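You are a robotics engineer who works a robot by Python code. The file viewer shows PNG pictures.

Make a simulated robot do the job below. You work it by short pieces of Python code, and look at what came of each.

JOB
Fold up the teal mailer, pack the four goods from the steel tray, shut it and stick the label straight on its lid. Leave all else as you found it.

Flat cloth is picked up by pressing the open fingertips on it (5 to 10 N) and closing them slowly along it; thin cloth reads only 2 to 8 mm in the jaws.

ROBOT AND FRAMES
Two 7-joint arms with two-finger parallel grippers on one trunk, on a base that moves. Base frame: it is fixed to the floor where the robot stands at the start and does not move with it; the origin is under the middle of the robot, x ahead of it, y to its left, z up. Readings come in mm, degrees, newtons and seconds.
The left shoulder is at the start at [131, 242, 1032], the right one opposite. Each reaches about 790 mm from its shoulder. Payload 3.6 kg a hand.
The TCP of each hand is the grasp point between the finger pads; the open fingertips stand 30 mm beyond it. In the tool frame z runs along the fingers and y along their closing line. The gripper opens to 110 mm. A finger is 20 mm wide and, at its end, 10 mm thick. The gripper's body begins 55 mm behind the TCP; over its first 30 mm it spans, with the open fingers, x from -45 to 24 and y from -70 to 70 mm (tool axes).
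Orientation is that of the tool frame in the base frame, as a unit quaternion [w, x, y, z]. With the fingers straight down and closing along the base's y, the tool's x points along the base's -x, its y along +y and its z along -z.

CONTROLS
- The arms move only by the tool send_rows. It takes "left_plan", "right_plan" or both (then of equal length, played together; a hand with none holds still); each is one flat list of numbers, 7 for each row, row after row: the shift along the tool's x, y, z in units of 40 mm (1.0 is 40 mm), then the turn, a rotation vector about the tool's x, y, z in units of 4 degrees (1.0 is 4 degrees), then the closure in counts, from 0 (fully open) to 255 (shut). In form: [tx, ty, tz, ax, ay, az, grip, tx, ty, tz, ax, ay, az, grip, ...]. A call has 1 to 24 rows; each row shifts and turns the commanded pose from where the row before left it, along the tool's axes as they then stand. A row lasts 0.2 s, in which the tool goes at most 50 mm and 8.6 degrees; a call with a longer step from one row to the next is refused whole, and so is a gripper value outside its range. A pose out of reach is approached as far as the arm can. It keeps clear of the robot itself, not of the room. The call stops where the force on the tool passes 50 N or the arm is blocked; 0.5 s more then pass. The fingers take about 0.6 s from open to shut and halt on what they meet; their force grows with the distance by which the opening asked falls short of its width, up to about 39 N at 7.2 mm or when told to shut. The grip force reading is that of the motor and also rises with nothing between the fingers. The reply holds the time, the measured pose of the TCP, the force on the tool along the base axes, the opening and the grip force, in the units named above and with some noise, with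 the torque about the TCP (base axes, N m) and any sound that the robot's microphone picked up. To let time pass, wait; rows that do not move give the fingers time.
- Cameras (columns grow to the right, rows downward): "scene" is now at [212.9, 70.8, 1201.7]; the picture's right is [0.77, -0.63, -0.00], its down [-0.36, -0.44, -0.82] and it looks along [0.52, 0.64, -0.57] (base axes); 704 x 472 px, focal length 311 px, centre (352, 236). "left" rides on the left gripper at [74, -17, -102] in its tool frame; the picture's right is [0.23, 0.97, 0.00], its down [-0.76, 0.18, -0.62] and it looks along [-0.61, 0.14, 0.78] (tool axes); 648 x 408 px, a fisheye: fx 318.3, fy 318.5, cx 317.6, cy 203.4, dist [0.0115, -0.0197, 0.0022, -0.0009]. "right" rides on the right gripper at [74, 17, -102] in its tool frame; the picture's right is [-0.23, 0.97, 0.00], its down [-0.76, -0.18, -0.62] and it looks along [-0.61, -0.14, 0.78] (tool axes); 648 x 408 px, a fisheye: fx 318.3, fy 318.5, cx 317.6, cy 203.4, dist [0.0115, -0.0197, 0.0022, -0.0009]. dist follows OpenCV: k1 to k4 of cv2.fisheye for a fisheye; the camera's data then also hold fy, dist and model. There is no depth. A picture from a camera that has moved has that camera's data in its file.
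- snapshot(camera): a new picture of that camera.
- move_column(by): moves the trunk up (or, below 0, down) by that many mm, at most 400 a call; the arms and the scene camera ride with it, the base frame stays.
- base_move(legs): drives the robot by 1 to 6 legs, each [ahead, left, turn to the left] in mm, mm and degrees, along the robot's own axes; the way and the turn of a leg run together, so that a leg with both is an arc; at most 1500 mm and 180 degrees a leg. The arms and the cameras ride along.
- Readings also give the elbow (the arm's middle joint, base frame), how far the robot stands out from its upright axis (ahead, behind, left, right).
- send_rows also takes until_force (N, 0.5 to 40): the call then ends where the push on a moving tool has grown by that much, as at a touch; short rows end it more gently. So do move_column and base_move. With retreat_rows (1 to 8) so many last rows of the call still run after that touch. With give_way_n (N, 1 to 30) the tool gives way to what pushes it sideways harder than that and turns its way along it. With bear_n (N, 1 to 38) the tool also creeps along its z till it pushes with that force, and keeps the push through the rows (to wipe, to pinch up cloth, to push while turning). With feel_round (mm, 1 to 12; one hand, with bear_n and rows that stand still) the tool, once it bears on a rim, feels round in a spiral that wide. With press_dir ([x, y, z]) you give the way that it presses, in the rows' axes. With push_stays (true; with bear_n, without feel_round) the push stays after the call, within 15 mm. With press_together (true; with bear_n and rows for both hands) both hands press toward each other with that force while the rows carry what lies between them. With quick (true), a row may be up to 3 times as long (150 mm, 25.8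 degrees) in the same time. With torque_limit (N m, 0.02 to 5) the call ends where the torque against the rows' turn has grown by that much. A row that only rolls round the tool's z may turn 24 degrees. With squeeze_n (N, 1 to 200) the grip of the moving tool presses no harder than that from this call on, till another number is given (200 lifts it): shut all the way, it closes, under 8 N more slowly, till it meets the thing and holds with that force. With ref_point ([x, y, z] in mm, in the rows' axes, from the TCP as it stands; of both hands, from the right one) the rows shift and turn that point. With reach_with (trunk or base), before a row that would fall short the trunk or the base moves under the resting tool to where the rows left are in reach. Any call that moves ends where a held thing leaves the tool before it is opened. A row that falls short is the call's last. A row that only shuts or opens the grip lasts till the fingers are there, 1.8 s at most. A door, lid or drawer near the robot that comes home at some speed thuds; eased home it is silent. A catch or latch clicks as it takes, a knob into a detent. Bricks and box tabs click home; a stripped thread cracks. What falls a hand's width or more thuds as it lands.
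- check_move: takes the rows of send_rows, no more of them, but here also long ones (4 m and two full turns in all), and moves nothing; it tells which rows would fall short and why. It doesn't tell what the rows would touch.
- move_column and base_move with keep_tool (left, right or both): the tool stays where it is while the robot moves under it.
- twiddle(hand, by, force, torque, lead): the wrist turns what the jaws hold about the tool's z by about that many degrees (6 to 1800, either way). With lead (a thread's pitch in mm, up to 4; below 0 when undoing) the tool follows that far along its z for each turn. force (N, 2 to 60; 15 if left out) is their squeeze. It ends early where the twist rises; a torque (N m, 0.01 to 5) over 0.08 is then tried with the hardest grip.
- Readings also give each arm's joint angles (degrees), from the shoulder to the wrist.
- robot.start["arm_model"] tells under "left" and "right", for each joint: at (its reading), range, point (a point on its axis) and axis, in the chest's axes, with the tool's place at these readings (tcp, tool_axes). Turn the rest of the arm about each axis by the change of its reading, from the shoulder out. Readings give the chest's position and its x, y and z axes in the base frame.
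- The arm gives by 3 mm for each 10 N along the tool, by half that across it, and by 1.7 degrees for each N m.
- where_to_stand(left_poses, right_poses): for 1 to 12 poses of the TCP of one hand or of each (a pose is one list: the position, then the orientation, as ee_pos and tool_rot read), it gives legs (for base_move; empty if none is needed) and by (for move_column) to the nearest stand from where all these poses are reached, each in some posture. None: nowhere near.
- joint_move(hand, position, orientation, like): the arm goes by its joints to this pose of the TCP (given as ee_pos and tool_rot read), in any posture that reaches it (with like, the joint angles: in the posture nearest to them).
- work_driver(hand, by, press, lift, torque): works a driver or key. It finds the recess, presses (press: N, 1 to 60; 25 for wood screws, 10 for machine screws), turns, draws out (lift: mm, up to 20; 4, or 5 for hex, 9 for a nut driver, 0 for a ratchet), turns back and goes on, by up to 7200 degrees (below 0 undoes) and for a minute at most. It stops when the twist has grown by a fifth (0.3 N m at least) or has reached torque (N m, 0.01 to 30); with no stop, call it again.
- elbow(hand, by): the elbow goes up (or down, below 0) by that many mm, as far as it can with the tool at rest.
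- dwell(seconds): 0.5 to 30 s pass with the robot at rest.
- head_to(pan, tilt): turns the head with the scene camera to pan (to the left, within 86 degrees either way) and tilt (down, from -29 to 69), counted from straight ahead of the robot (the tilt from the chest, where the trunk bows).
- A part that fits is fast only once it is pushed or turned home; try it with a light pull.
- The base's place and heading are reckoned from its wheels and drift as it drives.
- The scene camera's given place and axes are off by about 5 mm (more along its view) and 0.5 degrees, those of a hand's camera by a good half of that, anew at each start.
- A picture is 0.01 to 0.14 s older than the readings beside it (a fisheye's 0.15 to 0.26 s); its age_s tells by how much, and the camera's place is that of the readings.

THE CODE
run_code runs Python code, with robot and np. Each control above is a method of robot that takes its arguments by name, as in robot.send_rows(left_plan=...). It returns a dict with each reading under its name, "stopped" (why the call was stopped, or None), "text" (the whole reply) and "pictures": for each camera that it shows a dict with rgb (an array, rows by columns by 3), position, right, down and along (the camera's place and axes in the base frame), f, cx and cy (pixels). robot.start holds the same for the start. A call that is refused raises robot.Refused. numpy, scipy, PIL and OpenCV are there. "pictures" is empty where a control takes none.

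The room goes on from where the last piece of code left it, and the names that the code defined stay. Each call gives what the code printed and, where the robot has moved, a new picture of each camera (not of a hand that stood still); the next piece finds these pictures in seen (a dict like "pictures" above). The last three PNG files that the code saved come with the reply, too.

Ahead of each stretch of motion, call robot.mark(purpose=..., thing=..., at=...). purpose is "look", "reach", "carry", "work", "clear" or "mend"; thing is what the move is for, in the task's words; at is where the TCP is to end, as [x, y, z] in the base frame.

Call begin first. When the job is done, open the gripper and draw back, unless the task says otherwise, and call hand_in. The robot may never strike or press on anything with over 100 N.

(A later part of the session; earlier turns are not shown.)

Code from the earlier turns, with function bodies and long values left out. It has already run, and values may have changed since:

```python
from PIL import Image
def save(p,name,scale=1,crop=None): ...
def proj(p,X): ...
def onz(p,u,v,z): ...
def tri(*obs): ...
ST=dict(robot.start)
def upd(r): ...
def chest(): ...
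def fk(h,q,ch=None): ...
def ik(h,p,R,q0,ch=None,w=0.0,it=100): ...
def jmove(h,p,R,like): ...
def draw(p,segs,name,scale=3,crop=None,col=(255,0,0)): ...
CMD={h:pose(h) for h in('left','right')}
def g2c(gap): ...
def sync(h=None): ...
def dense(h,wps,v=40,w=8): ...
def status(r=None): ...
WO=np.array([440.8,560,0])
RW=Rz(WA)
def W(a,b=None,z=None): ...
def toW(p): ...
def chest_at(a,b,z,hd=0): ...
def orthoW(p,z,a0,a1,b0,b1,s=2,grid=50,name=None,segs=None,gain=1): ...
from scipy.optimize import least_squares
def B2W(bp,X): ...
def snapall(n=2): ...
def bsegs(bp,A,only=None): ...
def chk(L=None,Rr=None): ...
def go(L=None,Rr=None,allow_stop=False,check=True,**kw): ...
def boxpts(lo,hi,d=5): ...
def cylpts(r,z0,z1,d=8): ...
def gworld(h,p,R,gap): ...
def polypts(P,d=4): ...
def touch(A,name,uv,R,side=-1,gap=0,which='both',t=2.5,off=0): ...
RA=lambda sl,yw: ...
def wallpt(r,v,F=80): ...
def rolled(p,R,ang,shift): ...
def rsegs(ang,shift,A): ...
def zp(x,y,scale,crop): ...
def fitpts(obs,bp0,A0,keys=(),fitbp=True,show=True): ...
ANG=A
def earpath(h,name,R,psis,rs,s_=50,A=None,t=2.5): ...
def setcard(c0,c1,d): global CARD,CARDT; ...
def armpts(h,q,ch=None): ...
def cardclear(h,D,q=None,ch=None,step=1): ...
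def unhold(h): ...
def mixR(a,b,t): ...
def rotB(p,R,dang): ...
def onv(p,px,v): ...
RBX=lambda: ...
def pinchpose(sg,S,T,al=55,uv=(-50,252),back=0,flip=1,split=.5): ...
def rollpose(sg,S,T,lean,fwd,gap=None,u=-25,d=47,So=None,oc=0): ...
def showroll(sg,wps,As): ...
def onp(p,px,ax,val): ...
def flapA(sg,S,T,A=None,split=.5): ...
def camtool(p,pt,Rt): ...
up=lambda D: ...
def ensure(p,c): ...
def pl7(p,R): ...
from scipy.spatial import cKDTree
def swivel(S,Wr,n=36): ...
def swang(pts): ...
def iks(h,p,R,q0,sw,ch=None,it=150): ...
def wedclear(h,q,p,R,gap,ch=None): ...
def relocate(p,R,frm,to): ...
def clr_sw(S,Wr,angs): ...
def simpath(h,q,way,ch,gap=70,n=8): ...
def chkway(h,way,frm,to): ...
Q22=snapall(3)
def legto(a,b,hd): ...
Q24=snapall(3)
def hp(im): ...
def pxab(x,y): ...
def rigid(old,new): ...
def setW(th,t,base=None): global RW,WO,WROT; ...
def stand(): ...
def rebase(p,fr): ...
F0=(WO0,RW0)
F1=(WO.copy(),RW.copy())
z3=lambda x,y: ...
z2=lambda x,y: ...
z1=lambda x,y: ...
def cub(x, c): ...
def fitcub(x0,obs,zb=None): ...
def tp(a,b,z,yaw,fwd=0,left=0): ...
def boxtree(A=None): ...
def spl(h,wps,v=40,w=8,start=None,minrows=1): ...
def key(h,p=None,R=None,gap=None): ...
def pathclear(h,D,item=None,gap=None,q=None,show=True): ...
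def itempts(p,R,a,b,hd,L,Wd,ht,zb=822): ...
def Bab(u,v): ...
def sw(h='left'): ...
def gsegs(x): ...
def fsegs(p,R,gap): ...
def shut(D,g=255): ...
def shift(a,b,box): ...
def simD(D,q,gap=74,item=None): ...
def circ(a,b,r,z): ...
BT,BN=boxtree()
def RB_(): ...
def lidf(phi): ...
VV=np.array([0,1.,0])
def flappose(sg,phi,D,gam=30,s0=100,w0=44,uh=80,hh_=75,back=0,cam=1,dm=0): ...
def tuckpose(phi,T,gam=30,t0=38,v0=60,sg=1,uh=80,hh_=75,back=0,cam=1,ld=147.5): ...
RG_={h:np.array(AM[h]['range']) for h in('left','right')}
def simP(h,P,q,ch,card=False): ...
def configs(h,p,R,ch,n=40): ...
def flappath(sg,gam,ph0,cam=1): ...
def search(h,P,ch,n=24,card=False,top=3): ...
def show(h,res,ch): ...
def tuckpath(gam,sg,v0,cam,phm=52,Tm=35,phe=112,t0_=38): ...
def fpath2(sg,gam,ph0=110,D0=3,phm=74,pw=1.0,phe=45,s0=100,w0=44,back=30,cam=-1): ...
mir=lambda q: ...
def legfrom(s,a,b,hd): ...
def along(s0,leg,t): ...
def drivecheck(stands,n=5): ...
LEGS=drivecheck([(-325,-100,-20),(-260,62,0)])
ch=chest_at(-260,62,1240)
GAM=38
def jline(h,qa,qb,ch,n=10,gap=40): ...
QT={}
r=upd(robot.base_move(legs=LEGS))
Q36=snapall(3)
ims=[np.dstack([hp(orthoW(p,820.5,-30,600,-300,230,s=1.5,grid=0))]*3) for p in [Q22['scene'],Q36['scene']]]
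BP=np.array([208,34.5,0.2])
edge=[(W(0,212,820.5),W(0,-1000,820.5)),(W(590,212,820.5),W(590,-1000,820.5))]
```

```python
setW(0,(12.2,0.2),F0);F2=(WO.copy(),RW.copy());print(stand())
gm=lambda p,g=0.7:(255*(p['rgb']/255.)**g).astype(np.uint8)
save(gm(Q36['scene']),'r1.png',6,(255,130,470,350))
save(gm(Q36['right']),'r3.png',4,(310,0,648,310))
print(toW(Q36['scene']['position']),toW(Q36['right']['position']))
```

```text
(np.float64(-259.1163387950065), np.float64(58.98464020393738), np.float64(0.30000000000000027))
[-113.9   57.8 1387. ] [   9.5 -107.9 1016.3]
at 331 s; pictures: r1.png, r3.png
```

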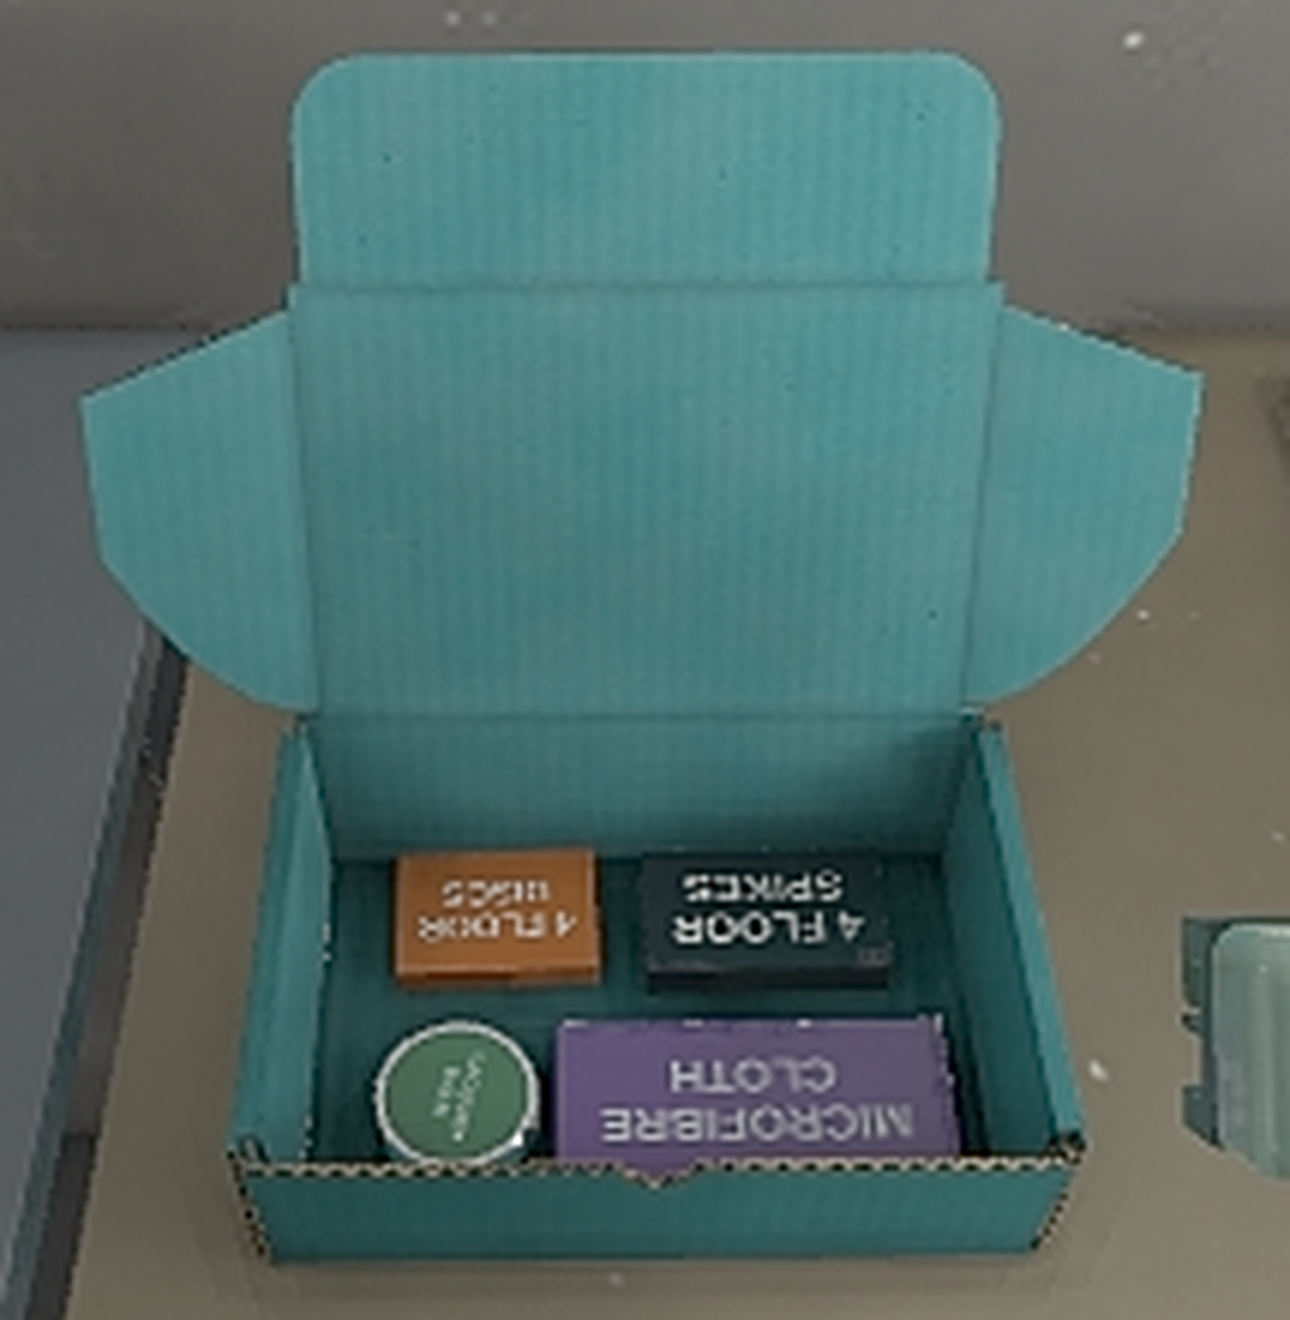

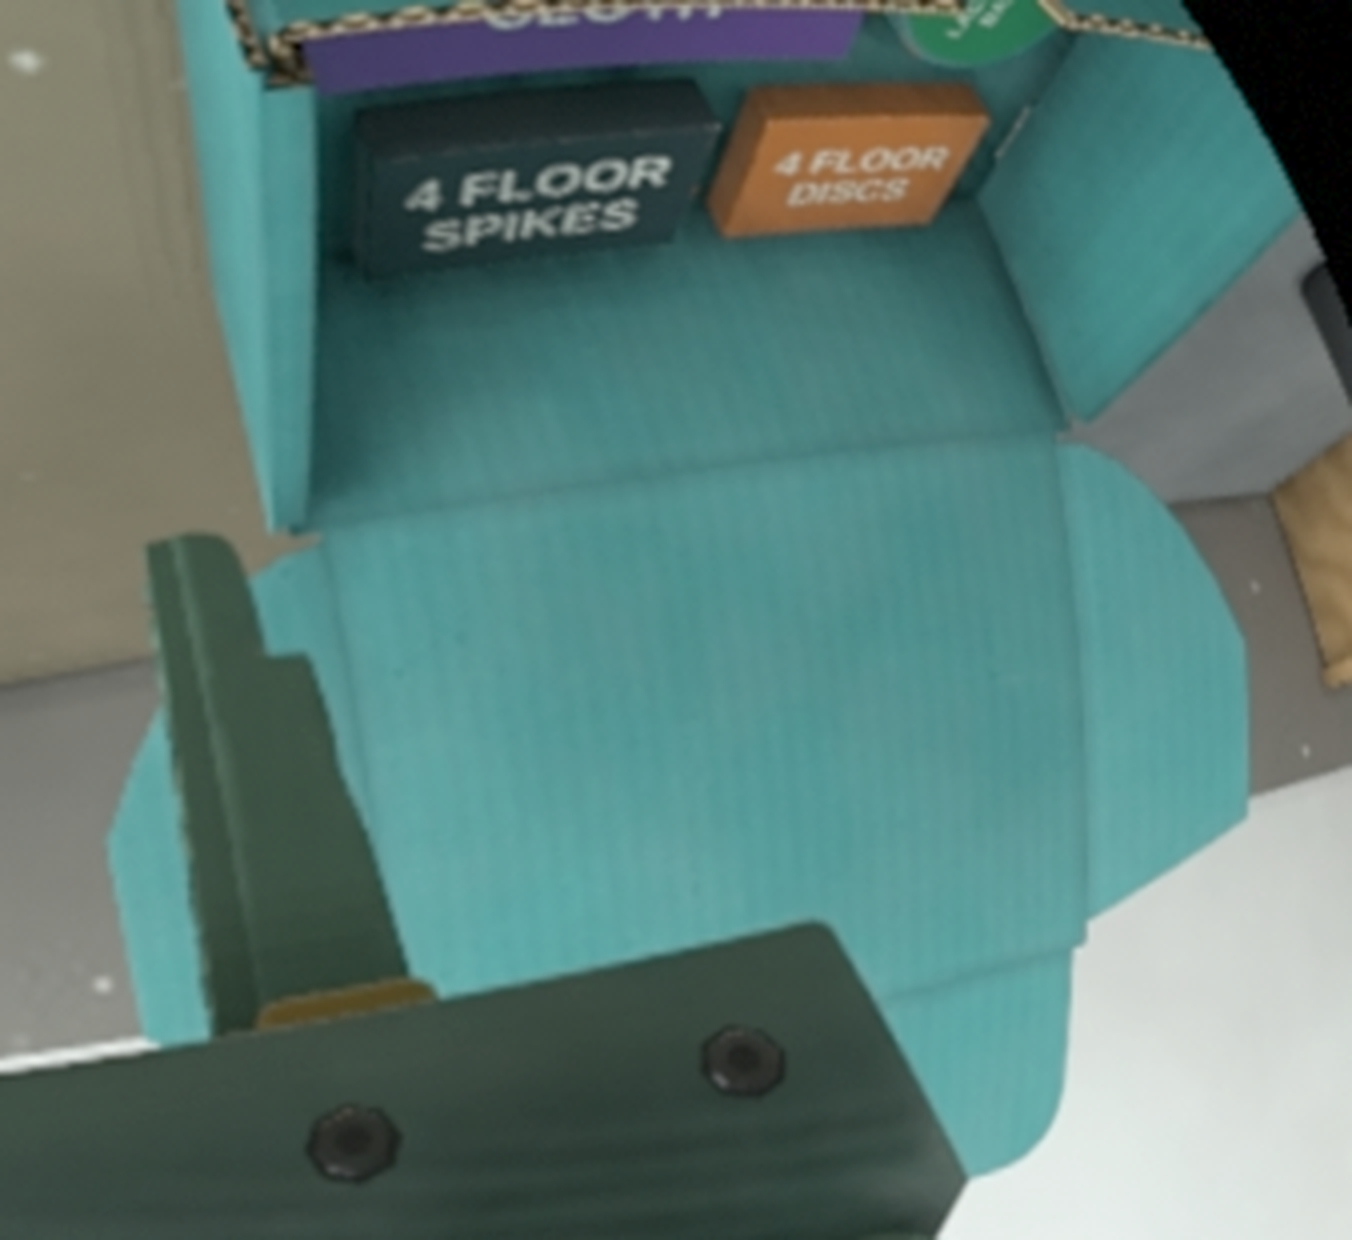

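```python
sc=lambda x,y:(Q36['scene'],zp(x,y,6,(255,130)),1.);rc=lambda x,y:(Q36['right'],zp(x,y,4,(310,0)),1.);V24=rebase(Q24['left'],F1);lc=lambda x,y:(V24,zp(x,y,2.2,(0,0)),.3)
names=['a','b','yaw','uh','hh','phi','lw','ld','st','sl','fw','DL','DR','s1','tk','uf']
x0=np.array([208,36,0.3,80,75,112,109,147.5,119,64,64,15,0,141.5,67,-80.]);sg_=np.array([9,9,2,9,3,9,9,9,9,9,9,15,9,9,9,9.])
def lidpt(x,nm,sg):
    d=dict(zip(names,x));s,n=lidf(d['phi']);D=np.radians(d['DL'] if sg>0 else d['DR']);w=sg*VV*np.cos(D)+n*np.sin(D);H0=np.array([d['uh'],sg*d['lw'],d['hh']])
    X={'hinge':H0,'tc':H0+s*d['ld'],'ft':H0+s*d['s1'],'ot':H0+s*d['st']+w*d['fw'],'ol':H0+s*d['sl']+w*d['fw'],'tip':H0*[1,0,1]+s*(d['ld']+d['tk']),
       'fwt':np.array([d['uf'],sg*118,75]),'fwb':np.array([-77.5,sg*118,-2.5])}[nm]
    return B2W(x[:3],X)[0]
obs=[('hinge',1,sc(321,717)),('hinge',-1,sc(963,713)),('tc',1,sc(289,287)),('tc',-1,sc(1003,283)),('ft',1,sc(289,313)),('ft',-1,sc(1003,308)),('ot',1,sc(82,401)),('ot',-1,sc(1203,375)),('ol',1,sc(100,558)),('ol',-1,sc(1181,534)),('tip',0,sc(646,53)),
 ('fwt',1,sc(236,1166)),('fwt',-1,sc(1078,1160)),('fwb',1,sc(270,1259)),('fwb',-1,sc(1037,1252)),
 ('hinge',1,rc(1057,430)),('hinge',-1,rc(323,532)),('tc',1,rc(1086,943)),('ft',1,rc(1088,921)),('ot',1,rc(1248,816)),('ol',1,rc(1245,643)),('ol',-1,rc(107,843)),
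 ('ot',-1,lc(822,537)),('ol',-1,lc(832,378)),('ot',1,lc(1360,626)),('tc',1,lc(1302,683))]
f=lambda x:np.r_[np.concatenate([(proj(p,lidpt(x,nm,sg))[0]-q)*w for nm,sg,(p,q,w) in obs]),(x-x0)/sg_]
S=least_squares(f,x0);LID=dict(zip(names,S.x));print({k:round(v,1) for k,v in LID.items()});print(S.fun[:-16].reshape(-1,2).round(1).tolist())
for nm,sg in(('hinge',1),('hinge',-1),('tc',1),('ot',1),('ol',1),('ol',-1)):
    X,e=tri(*[(p,*q) for n_,s_,(p,q,w) in obs if n_==nm and s_==sg and w==1]);print(nm,sg,toW(X).round(1),e,toW(lidpt(S.x,nm,sg)).round(1))
# the red speaker on the neighbouring bench
print(toW(onz(Q36['scene'],68,298,820)).round(),toW(onz(Q36['scene'],4,391,820)).round(),[toW(onz(Q36['left'],x,y,820)).round() for x,y in((578,198),(430,202))],toW(Q36['left']['position']))
```

```text
{'a': np.float64(210.8), 'b': np.float64(37.1), 'yaw': np.float64(0.6), 'uh': np.float64(77.2), 'hh': np.float64(74.0), 'phi': np.float64(112.7), 'lw': np.float64(109.2), 'ld': np.float64(148.1), 'st': np.float64(117.7), 'sl': np.float64(65.2), 'fw': np.float64(64.9), 'DL': np.float64(11.8), 'DR': np.float64(-1.5), 's1': np.float64(140.8), 'tk': np.float64(69.5), 'uf': np.float64(-83.9)}
[[-0.8, 1.2], [-0.3, 0.6], [-0.9, 1.1], [-0.5, 0.6], [-0.7, 0.7], [-0.8, 0.4], [-1.0, 0.7], [-1.0, 0.6], [-0.6, 1.1], [-0.9, 0.1], [-0.3, 0.0], [0.3, 0.4], [0.1, -0.5], [0.7, 0.6], [-1.8, -0.0], [-0.6, 1.1], [-1.2, 0.2], [-0.7, 1.0], [-1.0, 0.7], [-0.7, 0.7], [-0.6, 0.5], [-1.1, 0.3], [0.2, 0.0], [0.3, 0.2], [0.2, 0.6], [0.4, 0.5]]
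hinge 1 [287.6 146.6 898.2] [2.2, 2.2] [287. 147. 898.]
hinge -1 [289.6 -71.  898.5] [1.1, 1.1] [289.1 -71.3 898. ]
tc 1 [ 344.8  147.3 1034.9] [2.1, 2.1] [ 344.   147.5 1034.7]
ot 1 [ 319.   209.9 1012.1] [1.7, 1.7] [ 319.5  210.8 1011.8]
ol 1 [299.6 210.4 963.8] [1.6, 1.6] [299.2 210.6 963.3]
ol -1 [ 315.5 -136.   958.1] [1.4, 1.4] [ 316.5 -135.9  957.5]
[226. 647. 820.] [ 46. 647. 820.] [array([  46., 1012.,  820.]), array([ 42., 741., 820.])] [-276.5  626.1 1114. ]
at 331 s; pictures: none, as the robot has not moved
```

```python
BP=np.array([210.8,37.1,0.6]);UH,HH=77.2,74.3;LW=109.2
ANG.update(B=89,L=-21.7,DL=12,DR=-1.5,F=85);BT,BN=boxtree()
NB=np.vstack([boxpts([45,647,820],[226,1012,1060],12),cylpts(85,820,915)+[218,481,0],cylpts(30,820,897)+[326,396,0],cylpts(50,820,860)+[188,373,0],boxpts([380,520,820],[590,1000,1000],15)]);NBT=cKDTree(NB)
ch=chest()
def nbclear(h,q,p,R,gap=40,ch=None):
    f=lambda X:(np.atleast_2d(X)-WO)@RW
    return round(min(min(NBT.query(f(v))[0].min() for v in gworld(h,p,R,gap).values()),min(NBT.query(f(x))[0][0]-r for x,r in armpts(h,q,ch))))
def jsum(h,qa,qb,ch=None,n=14,gap=40):
    o=[]
    for t in np.linspace(0,1,n+1):
        q=np.array(qa)+(np.array(qb)-np.array(qa))*t;p,R,pts,_=fk(h,q,ch);G=gworld(h,p,R,gap)
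        o.append((min(BT.query(v)[0].min() for v in G.values()),min(wedclear(h,q,p,R,gap,ch)[:2]),nbclear(h,q,p,R,gap,ch),p[2]))
    return 'box %.0f card %.0f neighbour %.0f lowest TCP %.0f'%tuple(np.min(o,0))
FP=lambda sg,ph,D,back=0,dm=0,s0=98,w0=44:flappose(sg,ph,D,GAM,s0,w0,uh=UH,hh_=HH,back=back,cam=-1,dm=dm)
PRE={};QT={}
for h,sg,D0 in(('left',1,12),('right',-1,0)):
    q0,e=ik(h,*FP(sg,111,D0+2),[84,24,-62,40,147,-125,-20],ch);print(h,'grasp',q0.round(),round(e,1),round(swang(fk(h,q0)[2])))
    PRE[h]=FP(sg,109,D0+8,back=48);QT[h],e=ik(h,*PRE[h],q0,ch);print('  pre',toW(PRE[h][0]).round(),QT[h].round(),round(e,1),jsum(h,ST[h+'_joint angles'],QT[h]))
print(np.round(key('left')))
k=key('left');qn=np.array(ST['left_joint angles'],float)
for way in([(-80,530,1090,-10,10,0,40)],[(20,470,1110,-10,10,0,40)],[(120,400,1120,-20,0,-15,40)]):
    D=spl('left',way,start=k);q,s=simD(D,qn,40);print(s);print('    ',jsum('left',q,QT['left']))
```

```text
left grasp [  76.   28.  -63.   59.  136. -104.   -9.] 0.0 113
  pre [ 308.  234. 1059.] [  79.   36.  -63.   71.  135. -102.   -0.] 0.1 box 19 card 523 neighbour -5 lowest TCP 943
right grasp [  81.   18.  -61.   29.  146. -125.  -28.] 0.1 -117
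  pre [ 330. -162. 1053.] [  82.   28.  -61.   45.  146. -121.  -18.] 0.0 box 4 card 36 neighbour 420 lowest TCP 923
[-182.  612.  996.  -18.    8.   -0.   40.]
card arm/hand [700 849] box 444 q [ 65 143 -64 140 134 -77  11] sw 70 dq 22 e 31 n 5
     box 19 card 523 neighbour 79 lowest TCP 1059
card arm/hand [700 770] box 369 q [ 30 140 -33 138 139 -58  19] sw 49 dq 19 e 20 n 7
     box 19 card 523 neighbour 100 lowest TCP 1049
card arm/hand [700 698] box 280 q [-10 129   9 111 162 -81  21] sw 54 dq 15 e 8 n 10
     box 19 card 523 neighbour 59 lowest TCP 1028
at 331 s; pictures: none, as the robot has not moved
```

```python
FAR={}
for h,sg,D0 in(('left',1,12),('right',-1,0)):
    FAR[h]=FP(sg,102,D0+16,back=80);QT[h],e=ik(h,*FAR[h],QT[h],ch);print(h,toW(FAR[h][0]).round(),QT[h].round(),round(e,1),jsum(h,ST[h+'_joint angles'],QT[h]))
for way in([(-20,520,1060,-15,8,0,40)],[(20,480,1075,-15,8,0,40)]):
    D=spl('left',way,start=k);q,s=simD(D,qn,40);print(s,chk(D));print('    ',jsum('left',q,QT['left']),[nbclear('left',q,p,R) for p,R,g in D])
```

```text
left [ 273.  246. 1090.] [ 78.  47. -62.  93. 125. -92.  11.] 0.0 box 58 card 530 neighbour 22 lowest TCP 958
right [ 299. -179. 1085.] [  78.   44.  -58.   74.  138. -106.   -9.] 0.0 box 34 card 33 neighbour 429 lowest TCP 949
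card arm/hand [700 818] box 399 q [ 25 144 -50 136 136 -43  -7] sw 38 dq 13 e 12 n 5 True
     box 58 card 530 neighbour 75 lowest TCP 1032 [169, 146, 127, 112, 110]
card arm/hand [700 773] box 359 q [ 19 143 -36 137 137 -46   6] sw 38 dq 13 e 13 n 7 True
     box 58 card 530 neighbour 102 lowest TCP 1052 [172, 151, 134, 123, 119, 126, 138]
at 331 s; pictures: scene
```

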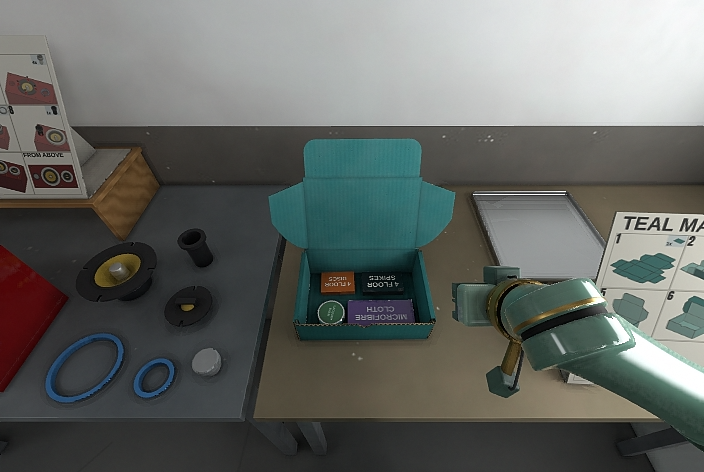

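```python
def simH(h,D,q=None,gap=None):
    q=np.array(ST[h+'_joint angles'],float) if q is None else q;o=[];em=0;dq=0;mg=99
    for p,R,g in D:
        q1,e=ik(h,p,R,q);dq=max(dq,np.abs(q1-q).max());q=q1;em=max(em,e);gp=gap or 110*(1-g/255);G=gworld(h,p,R,gp)
        mg=min(mg,np.minimum(q-RG_[h][:,0],RG_[h][:,1]-q).min())
        o.append((min(BT.query(v)[0].min() for v in G.values()),min(wedclear(h,q,p,R,gp)[:2]),nbclear(h,q,p,R,gp)))
    print(h,'box %.0f card %.0f nb %.0f'%tuple(np.min(o,0)),q.round().astype(int),'sw %.0f mg %.0f dq %.0f e %.0f n %d'%(swang(fk(h,q)[2]),mg,dq,em,len(D)));return q
p0,R0=CMD['right'];pF,RF=FAR['right']
DR_=dense('right',[(W(190,-135,1060),mixR(R0,RF,0.55)),(pF,RF)],v=42)
q=simH('right',DR_);print(chk(None,DR_))
q=simH('right',[(*x,200) for x in[PRE['right'],FP(-1,111,2)]],q)
```

```text
right box 59 card 38 nb 439 [  69   38  -40   74  134 -120    0] sw -128 mg 2 dq 13 e 5 n 11
True
right box 4 card 58 nb 466 [  78   16  -44   29  135 -132  -23] sw -134 mg 26 dq 29 e 0 n 2
at 331 s; pictures: scene
```

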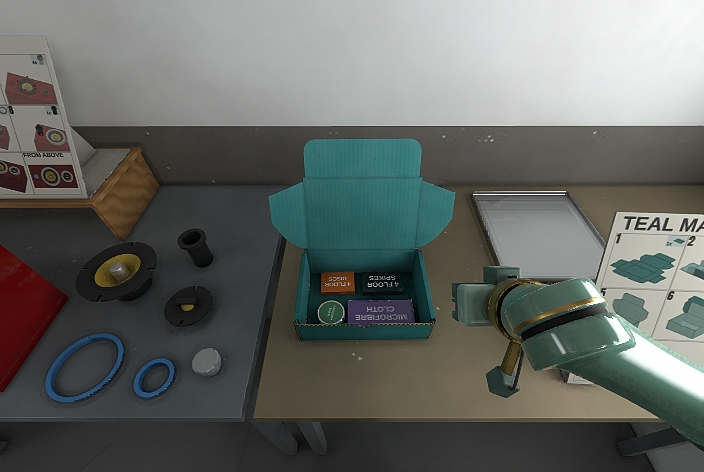

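```python
def foldrows(sg,D0,ph0=111,phm=74,phe=46,pw=1.6,n1=16,n2=7,De=96,**kw):
    t=np.linspace(0,1,n1+1)[1:]
    K=list(zip(ph0+(phm-ph0)*t**pw,D0+(De-D0)*t))+[(ph,De) for ph in np.linspace(phm,phe,n2+1)[1:]]
    return [(*FP(sg,ph,D,**kw),255) for ph,D in K],K
_=simH('right',foldrows(-1,2)[0],q,gap=3)
robot.mark(purpose='reach',thing="mailer's dust flaps",at=[float(a) for a in FP(1,111,14)[0]])
DL_=spl('left',[(20,480,1075,-15,8,0,40)],start=k,v=26,minrows=len(DR_))
r=go(DL_,DR_);print(sw('left'),sw('right'),jsum('left',ST['left_joint angles'],QT['left']))
```

```text
right box 1 card 35 nb 347 [  33   35  -84  121  -18 -104  128] sw -125 mg 13 dq 17 e 0 n 23
t=334.7 stopped: None | left joints allow a turn about the tool's z of: [220.0, -170.0] ; right joints allow a turn about the tool's z of: [190.0, -200.0] ; stops so far: 1
  left W [  16.6  480.5 1104.2] F [0.6 0.1 0.3] gap 40.1 gf 0.0 err [ 0.6 -0.6 -0.5] 0.3 q [ 28 133 -36 137 130 -58  19]
  right W [ 297.8 -180.3 1086. ] F [0.8 0.3 0. ] gap 35.9 gf 0.0 err [-0.8 -1.7  0.7] 0.4 q [  68   38  -40   75  134 -120    0]
51.55852576892262 -128.16921133889994 box 56 card 529 neighbour 109 lowest TCP 1059
at 335 s; pictures: scene, right, left
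```

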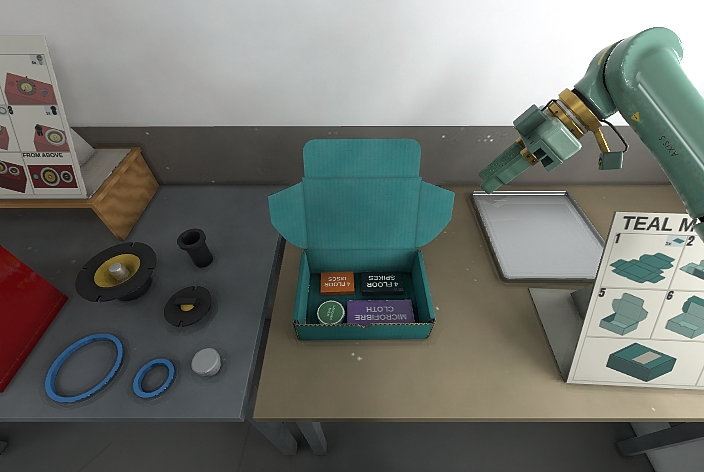

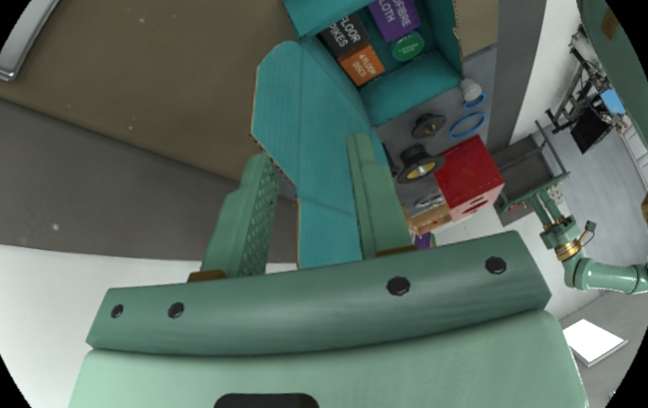

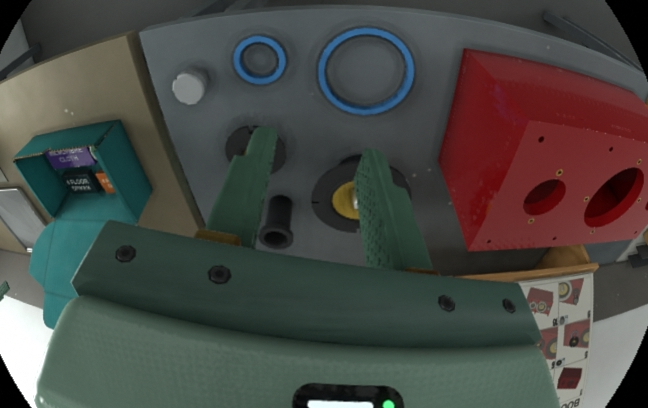

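```python
r=jmove('left',*FAR['left'],like=QT['left']);sync('left');status(r)
PRE={'left':FP(1,110,16,back=40),'right':FP(-1,110,4,back=40)}
DL_=dense('left',[(*FP(1,109,17,back=46),g2c(36),3),(*PRE['left'],g2c(36),1)]);DR_=dense('right',[(*FP(-1,109,5,back=46),g2c(36),3),(*PRE['right'],g2c(36),1)])
simH('left',DL_);simH('right',DR_)
r=go(DL_,DR_);print(sw('left'),sw('right'))
Q37=snapall(2)
def lidsegs(x):
    S=[]
    for sg in(1,-1):
        C=[lidpt(x,n,sg) for n in('hinge','ol','ot','ft','tc','hinge')];S+=list(zip(C[:-1],C[1:]))
    return S+[(lidpt(x,n,1),lidpt(x,n,-1)) for n in('hinge','tc')]
XL=np.array([LID[n] for n in names])
for h,sg,D0 in(('left',1,12),('right',-1,-1.5)):
    draw(Q37[h],lidsegs(XL)+fsegs(*FP(sg,112.7,D0),3),h[0]+'1.png',3,(130,0,560,300))
```

```text
t=338.3 stopped: None | stops so far: 1
  left W [ 273.5  245.  1088.9] F [0.4 0.1 0.3] gap 40.1 gf 0.1 err [0. 0. 0.] 0.0 q [ 76  47 -60  94 125 -93  12]
  right W [ 297.7 -180.6 1085.8] F [-0.5  0.4 -1. ] gap 35.9 gf 0.1 err [-0.8 -2.   0.5] 0.3 q [  68   38  -39   75  134 -120    0]
left box 12 card 522 nb 132 [  78   32  -62   63  138 -107   -5] sw 113 mg 26 dq 10 e 0 n 4
right box 12 card 54 nb 499 [  80   19  -44   32  138 -135  -17] sw -133 mg 25 dq 16 e 0 n 4
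t=340.6 stopped: None | left joints allow a turn about the tool's z of: [200.0, -200.0] ; right joints allow a turn about the tool's z of: [200.0, -170.0] ; stops so far: 1
  left W [ 315.5  231.3 1051. ] F [-0.6  0.2 -0.6] gap 36.2 gf 0.1 err [-0.3  0.2  0.6] 0.2 q [  78   33  -62   64  137 -107   -5]
  right W [ 335.9 -160.  1047.5] F [-0.5 -0.5 -0.4] gap 35.9 gf 0.0 err [-0.8 -2.4  3.2] 0.3 q [  79   21  -44   34  139 -135  -16]
113.30985506314653 -132.38146463785733
at 341 s; pictures: scene, right, left, l1.png, r1.png
```

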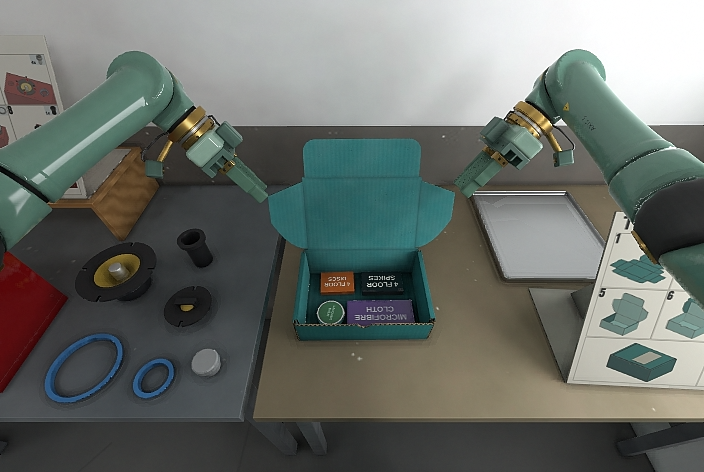

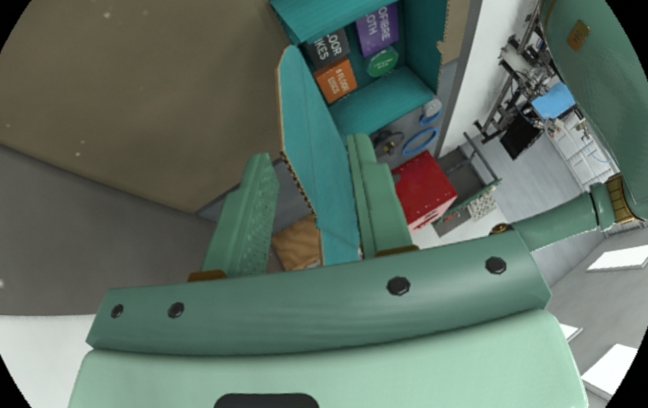

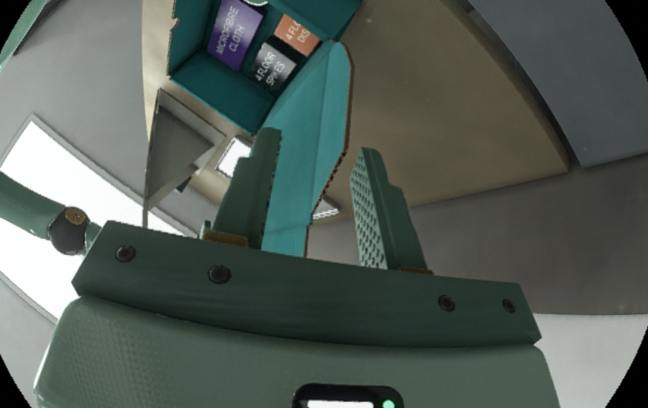

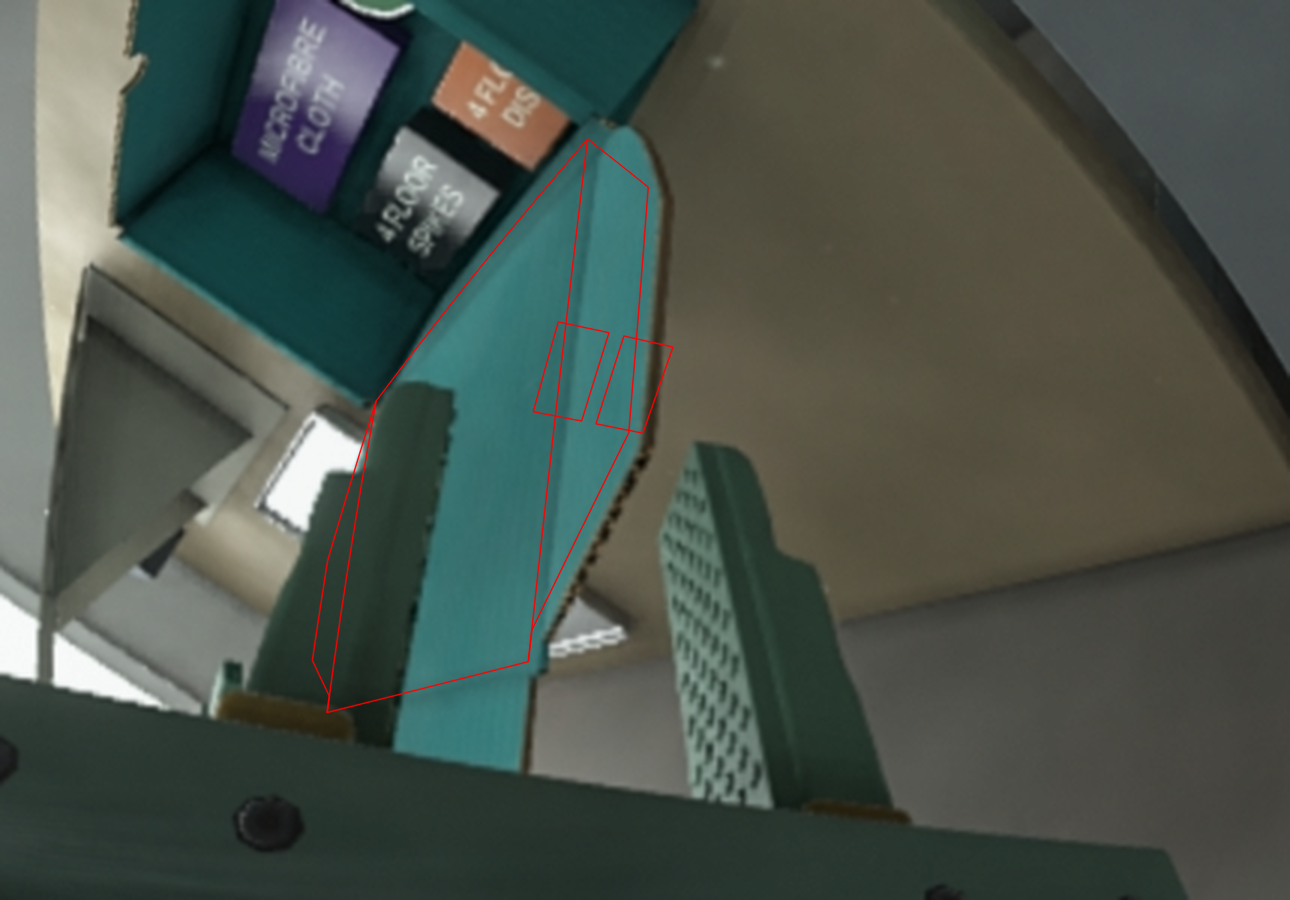

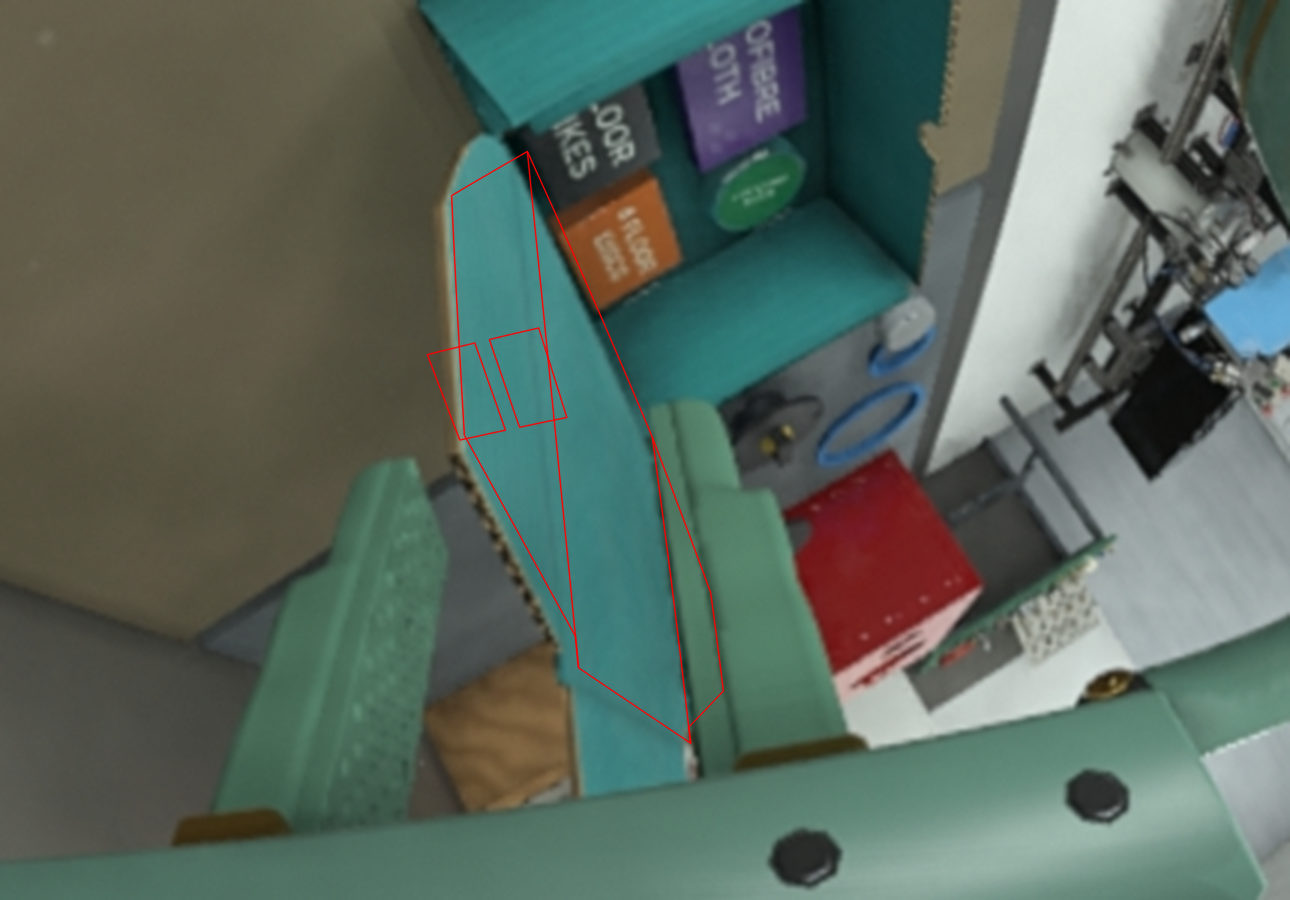

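```python
OBS={'left':[('ol',1,(657,200)),('ot',1,(643,447)),('ft',1,(543,640)),('tc',1,(541,672)),('hinge',1,(601,131)),('hinge',-1,(368,402))],
 'right':[('ol',-1,(446,205)),('ot',-1,(460,452)),('ft',-1,(562,648)),('tc',-1,(563,680)),('hinge',-1,(514,138)),('tc',1,(688,742))]}
for h in OBS:
    f=lambda d:np.r_[np.concatenate([proj(Q37[h],lidpt(XL,n,sg)+RW@d)[0]-zp(*q,3,(130,0)) for n,sg,q in OBS[h]]),d/10]
    S=least_squares(f,np.zeros(3));print(h,S.x.round(1),S.fun[:-3].round(1))
```

```text
left [2.2 3.3 2.3] [ 1.4 -2.5  0.  -0.9 -0.7  0.5 -1.2  0.5 -1.8  3.5  3.6  0.8]
right [ 2.4 -2.5  2. ] [-1.9 -1.4 -2.7 -2.   1.8 -0.4  2.5 -0.4  2.1  5.4 -0.3  2.3]
at 341 s; pictures: none, as the robot has not moved
```

```python
LW=110.;UH,HH=80.3,75.
GL,GRr=FP(1,112,13,s0=96,w0=42),FP(-1,112,0,s0=96,w0=42)
DL_=dense('left',[(*GL,g2c(24),3)]);DR_=dense('right',[(*GRr,g2c(24),3)])
simH('left',DL_);qq=simH('right',DR_)
r=go(DL_,DR_)
r=go([(*GL,255)],[(*GRr,255)],squeeze_n=200)
print(ST['left_torque'] if 'left_torque' in ST else [k for k in ST])
```

```text
left box 8 card 501 nb 150 [  76   26  -62   55  137 -107  -10] sw 115 mg 27 dq 3 e 0 n 3
right box 7 card 68 nb 467 [  82   10  -36   13  125 -134  -30] sw -143 mg 11 dq 10 e 4 n 3
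t=341.7 stopped: None | right hand out of reach, approached as far as the arm can: row 3 (row 3: the arm is stretched; short by 4.0 mm and 0.0 degrees) ; left joints allow a turn about the tool's z of: [190.0, -200.0] ; right joints allow a turn about the tool's z of: [200.0, -140.0] ; stops so far: 1
  left W [ 321.4  207.1 1016.8] F [-0.2 -0.4  0.6] gap 24.4 gf 0.1 err [0. 0. 0.] 0.0 q [  76   26  -62   56  136 -107  -10]
  right W [ 334.3 -134.7 1015.2] F [-0.2 -0.4  0.4] gap 24.2 gf 0.1 err [0. 0. 0.] 0.0 q [  83   11  -44   14  134 -134  -30]
t=341.7 stopped: None | right hand out of reach, approached as far as the arm can: row 3 (row 3: the arm is stretched; short by 4.0 mm and 0.0 degrees) ; left joints allow a turn about the tool's z of: [190.0, -200.0] ; right joints allow a turn about the tool's z of: [200.0, -140.0] ; stops so far: 1
  left W [ 321.4  207.1 1016.8] F [-0.2 -0.4  0.6] gap 24.4 gf 0.1 err [0. 0. 0.] 0.0 q [  76   26  -62   56  136 -107  -10]
  right W [ 334.3 -134.7 1015.2] F [-0.2 -0.4  0.4] gap 24.2 gf 0.1 err [0. 0. 0.] 0.0 q [  83   11  -44   14  134 -134  -30]
Traceback (most recent call last):
  File "code222", line 6, in <module>
    r=go(DL_,DR_)
  File "code35", line 16, in go
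    status(r);raise Halt('stopped')
              ^^^^^^^^^^^^^^^^^^^^^
Halt: stopped
at 342 s; pictures: scene, right, left
```

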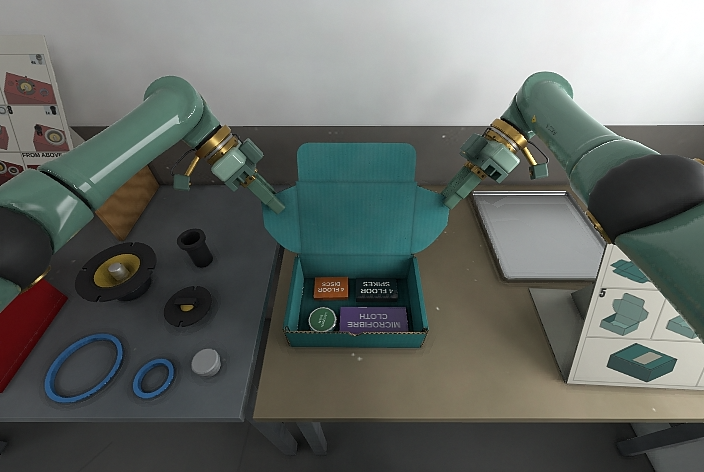

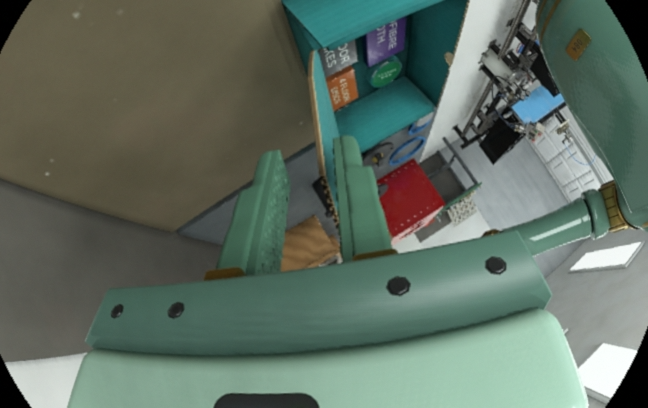

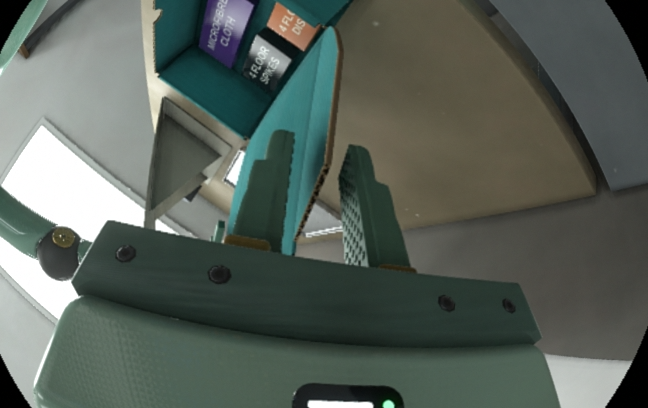

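```python
Q38=snapall(3)
save(gm(Q38['scene']),'r1.png',6,(250,130,465,355))
save(gm(Q38['right']),'r2.png',4,(220,0,500,290));save(gm(Q38['left']),'r3.png',4,(130,0,430,290))
print(shift(Q37['scene'],Q38['scene'],(290,270,440,350)),shift(Q37['scene'],Q38['scene'],(20,300,240,420)))
```

```text
[-7.4  6.8] [0.5 0.1]
at 342 s; pictures: r1.png, r2.png, r3.png
```

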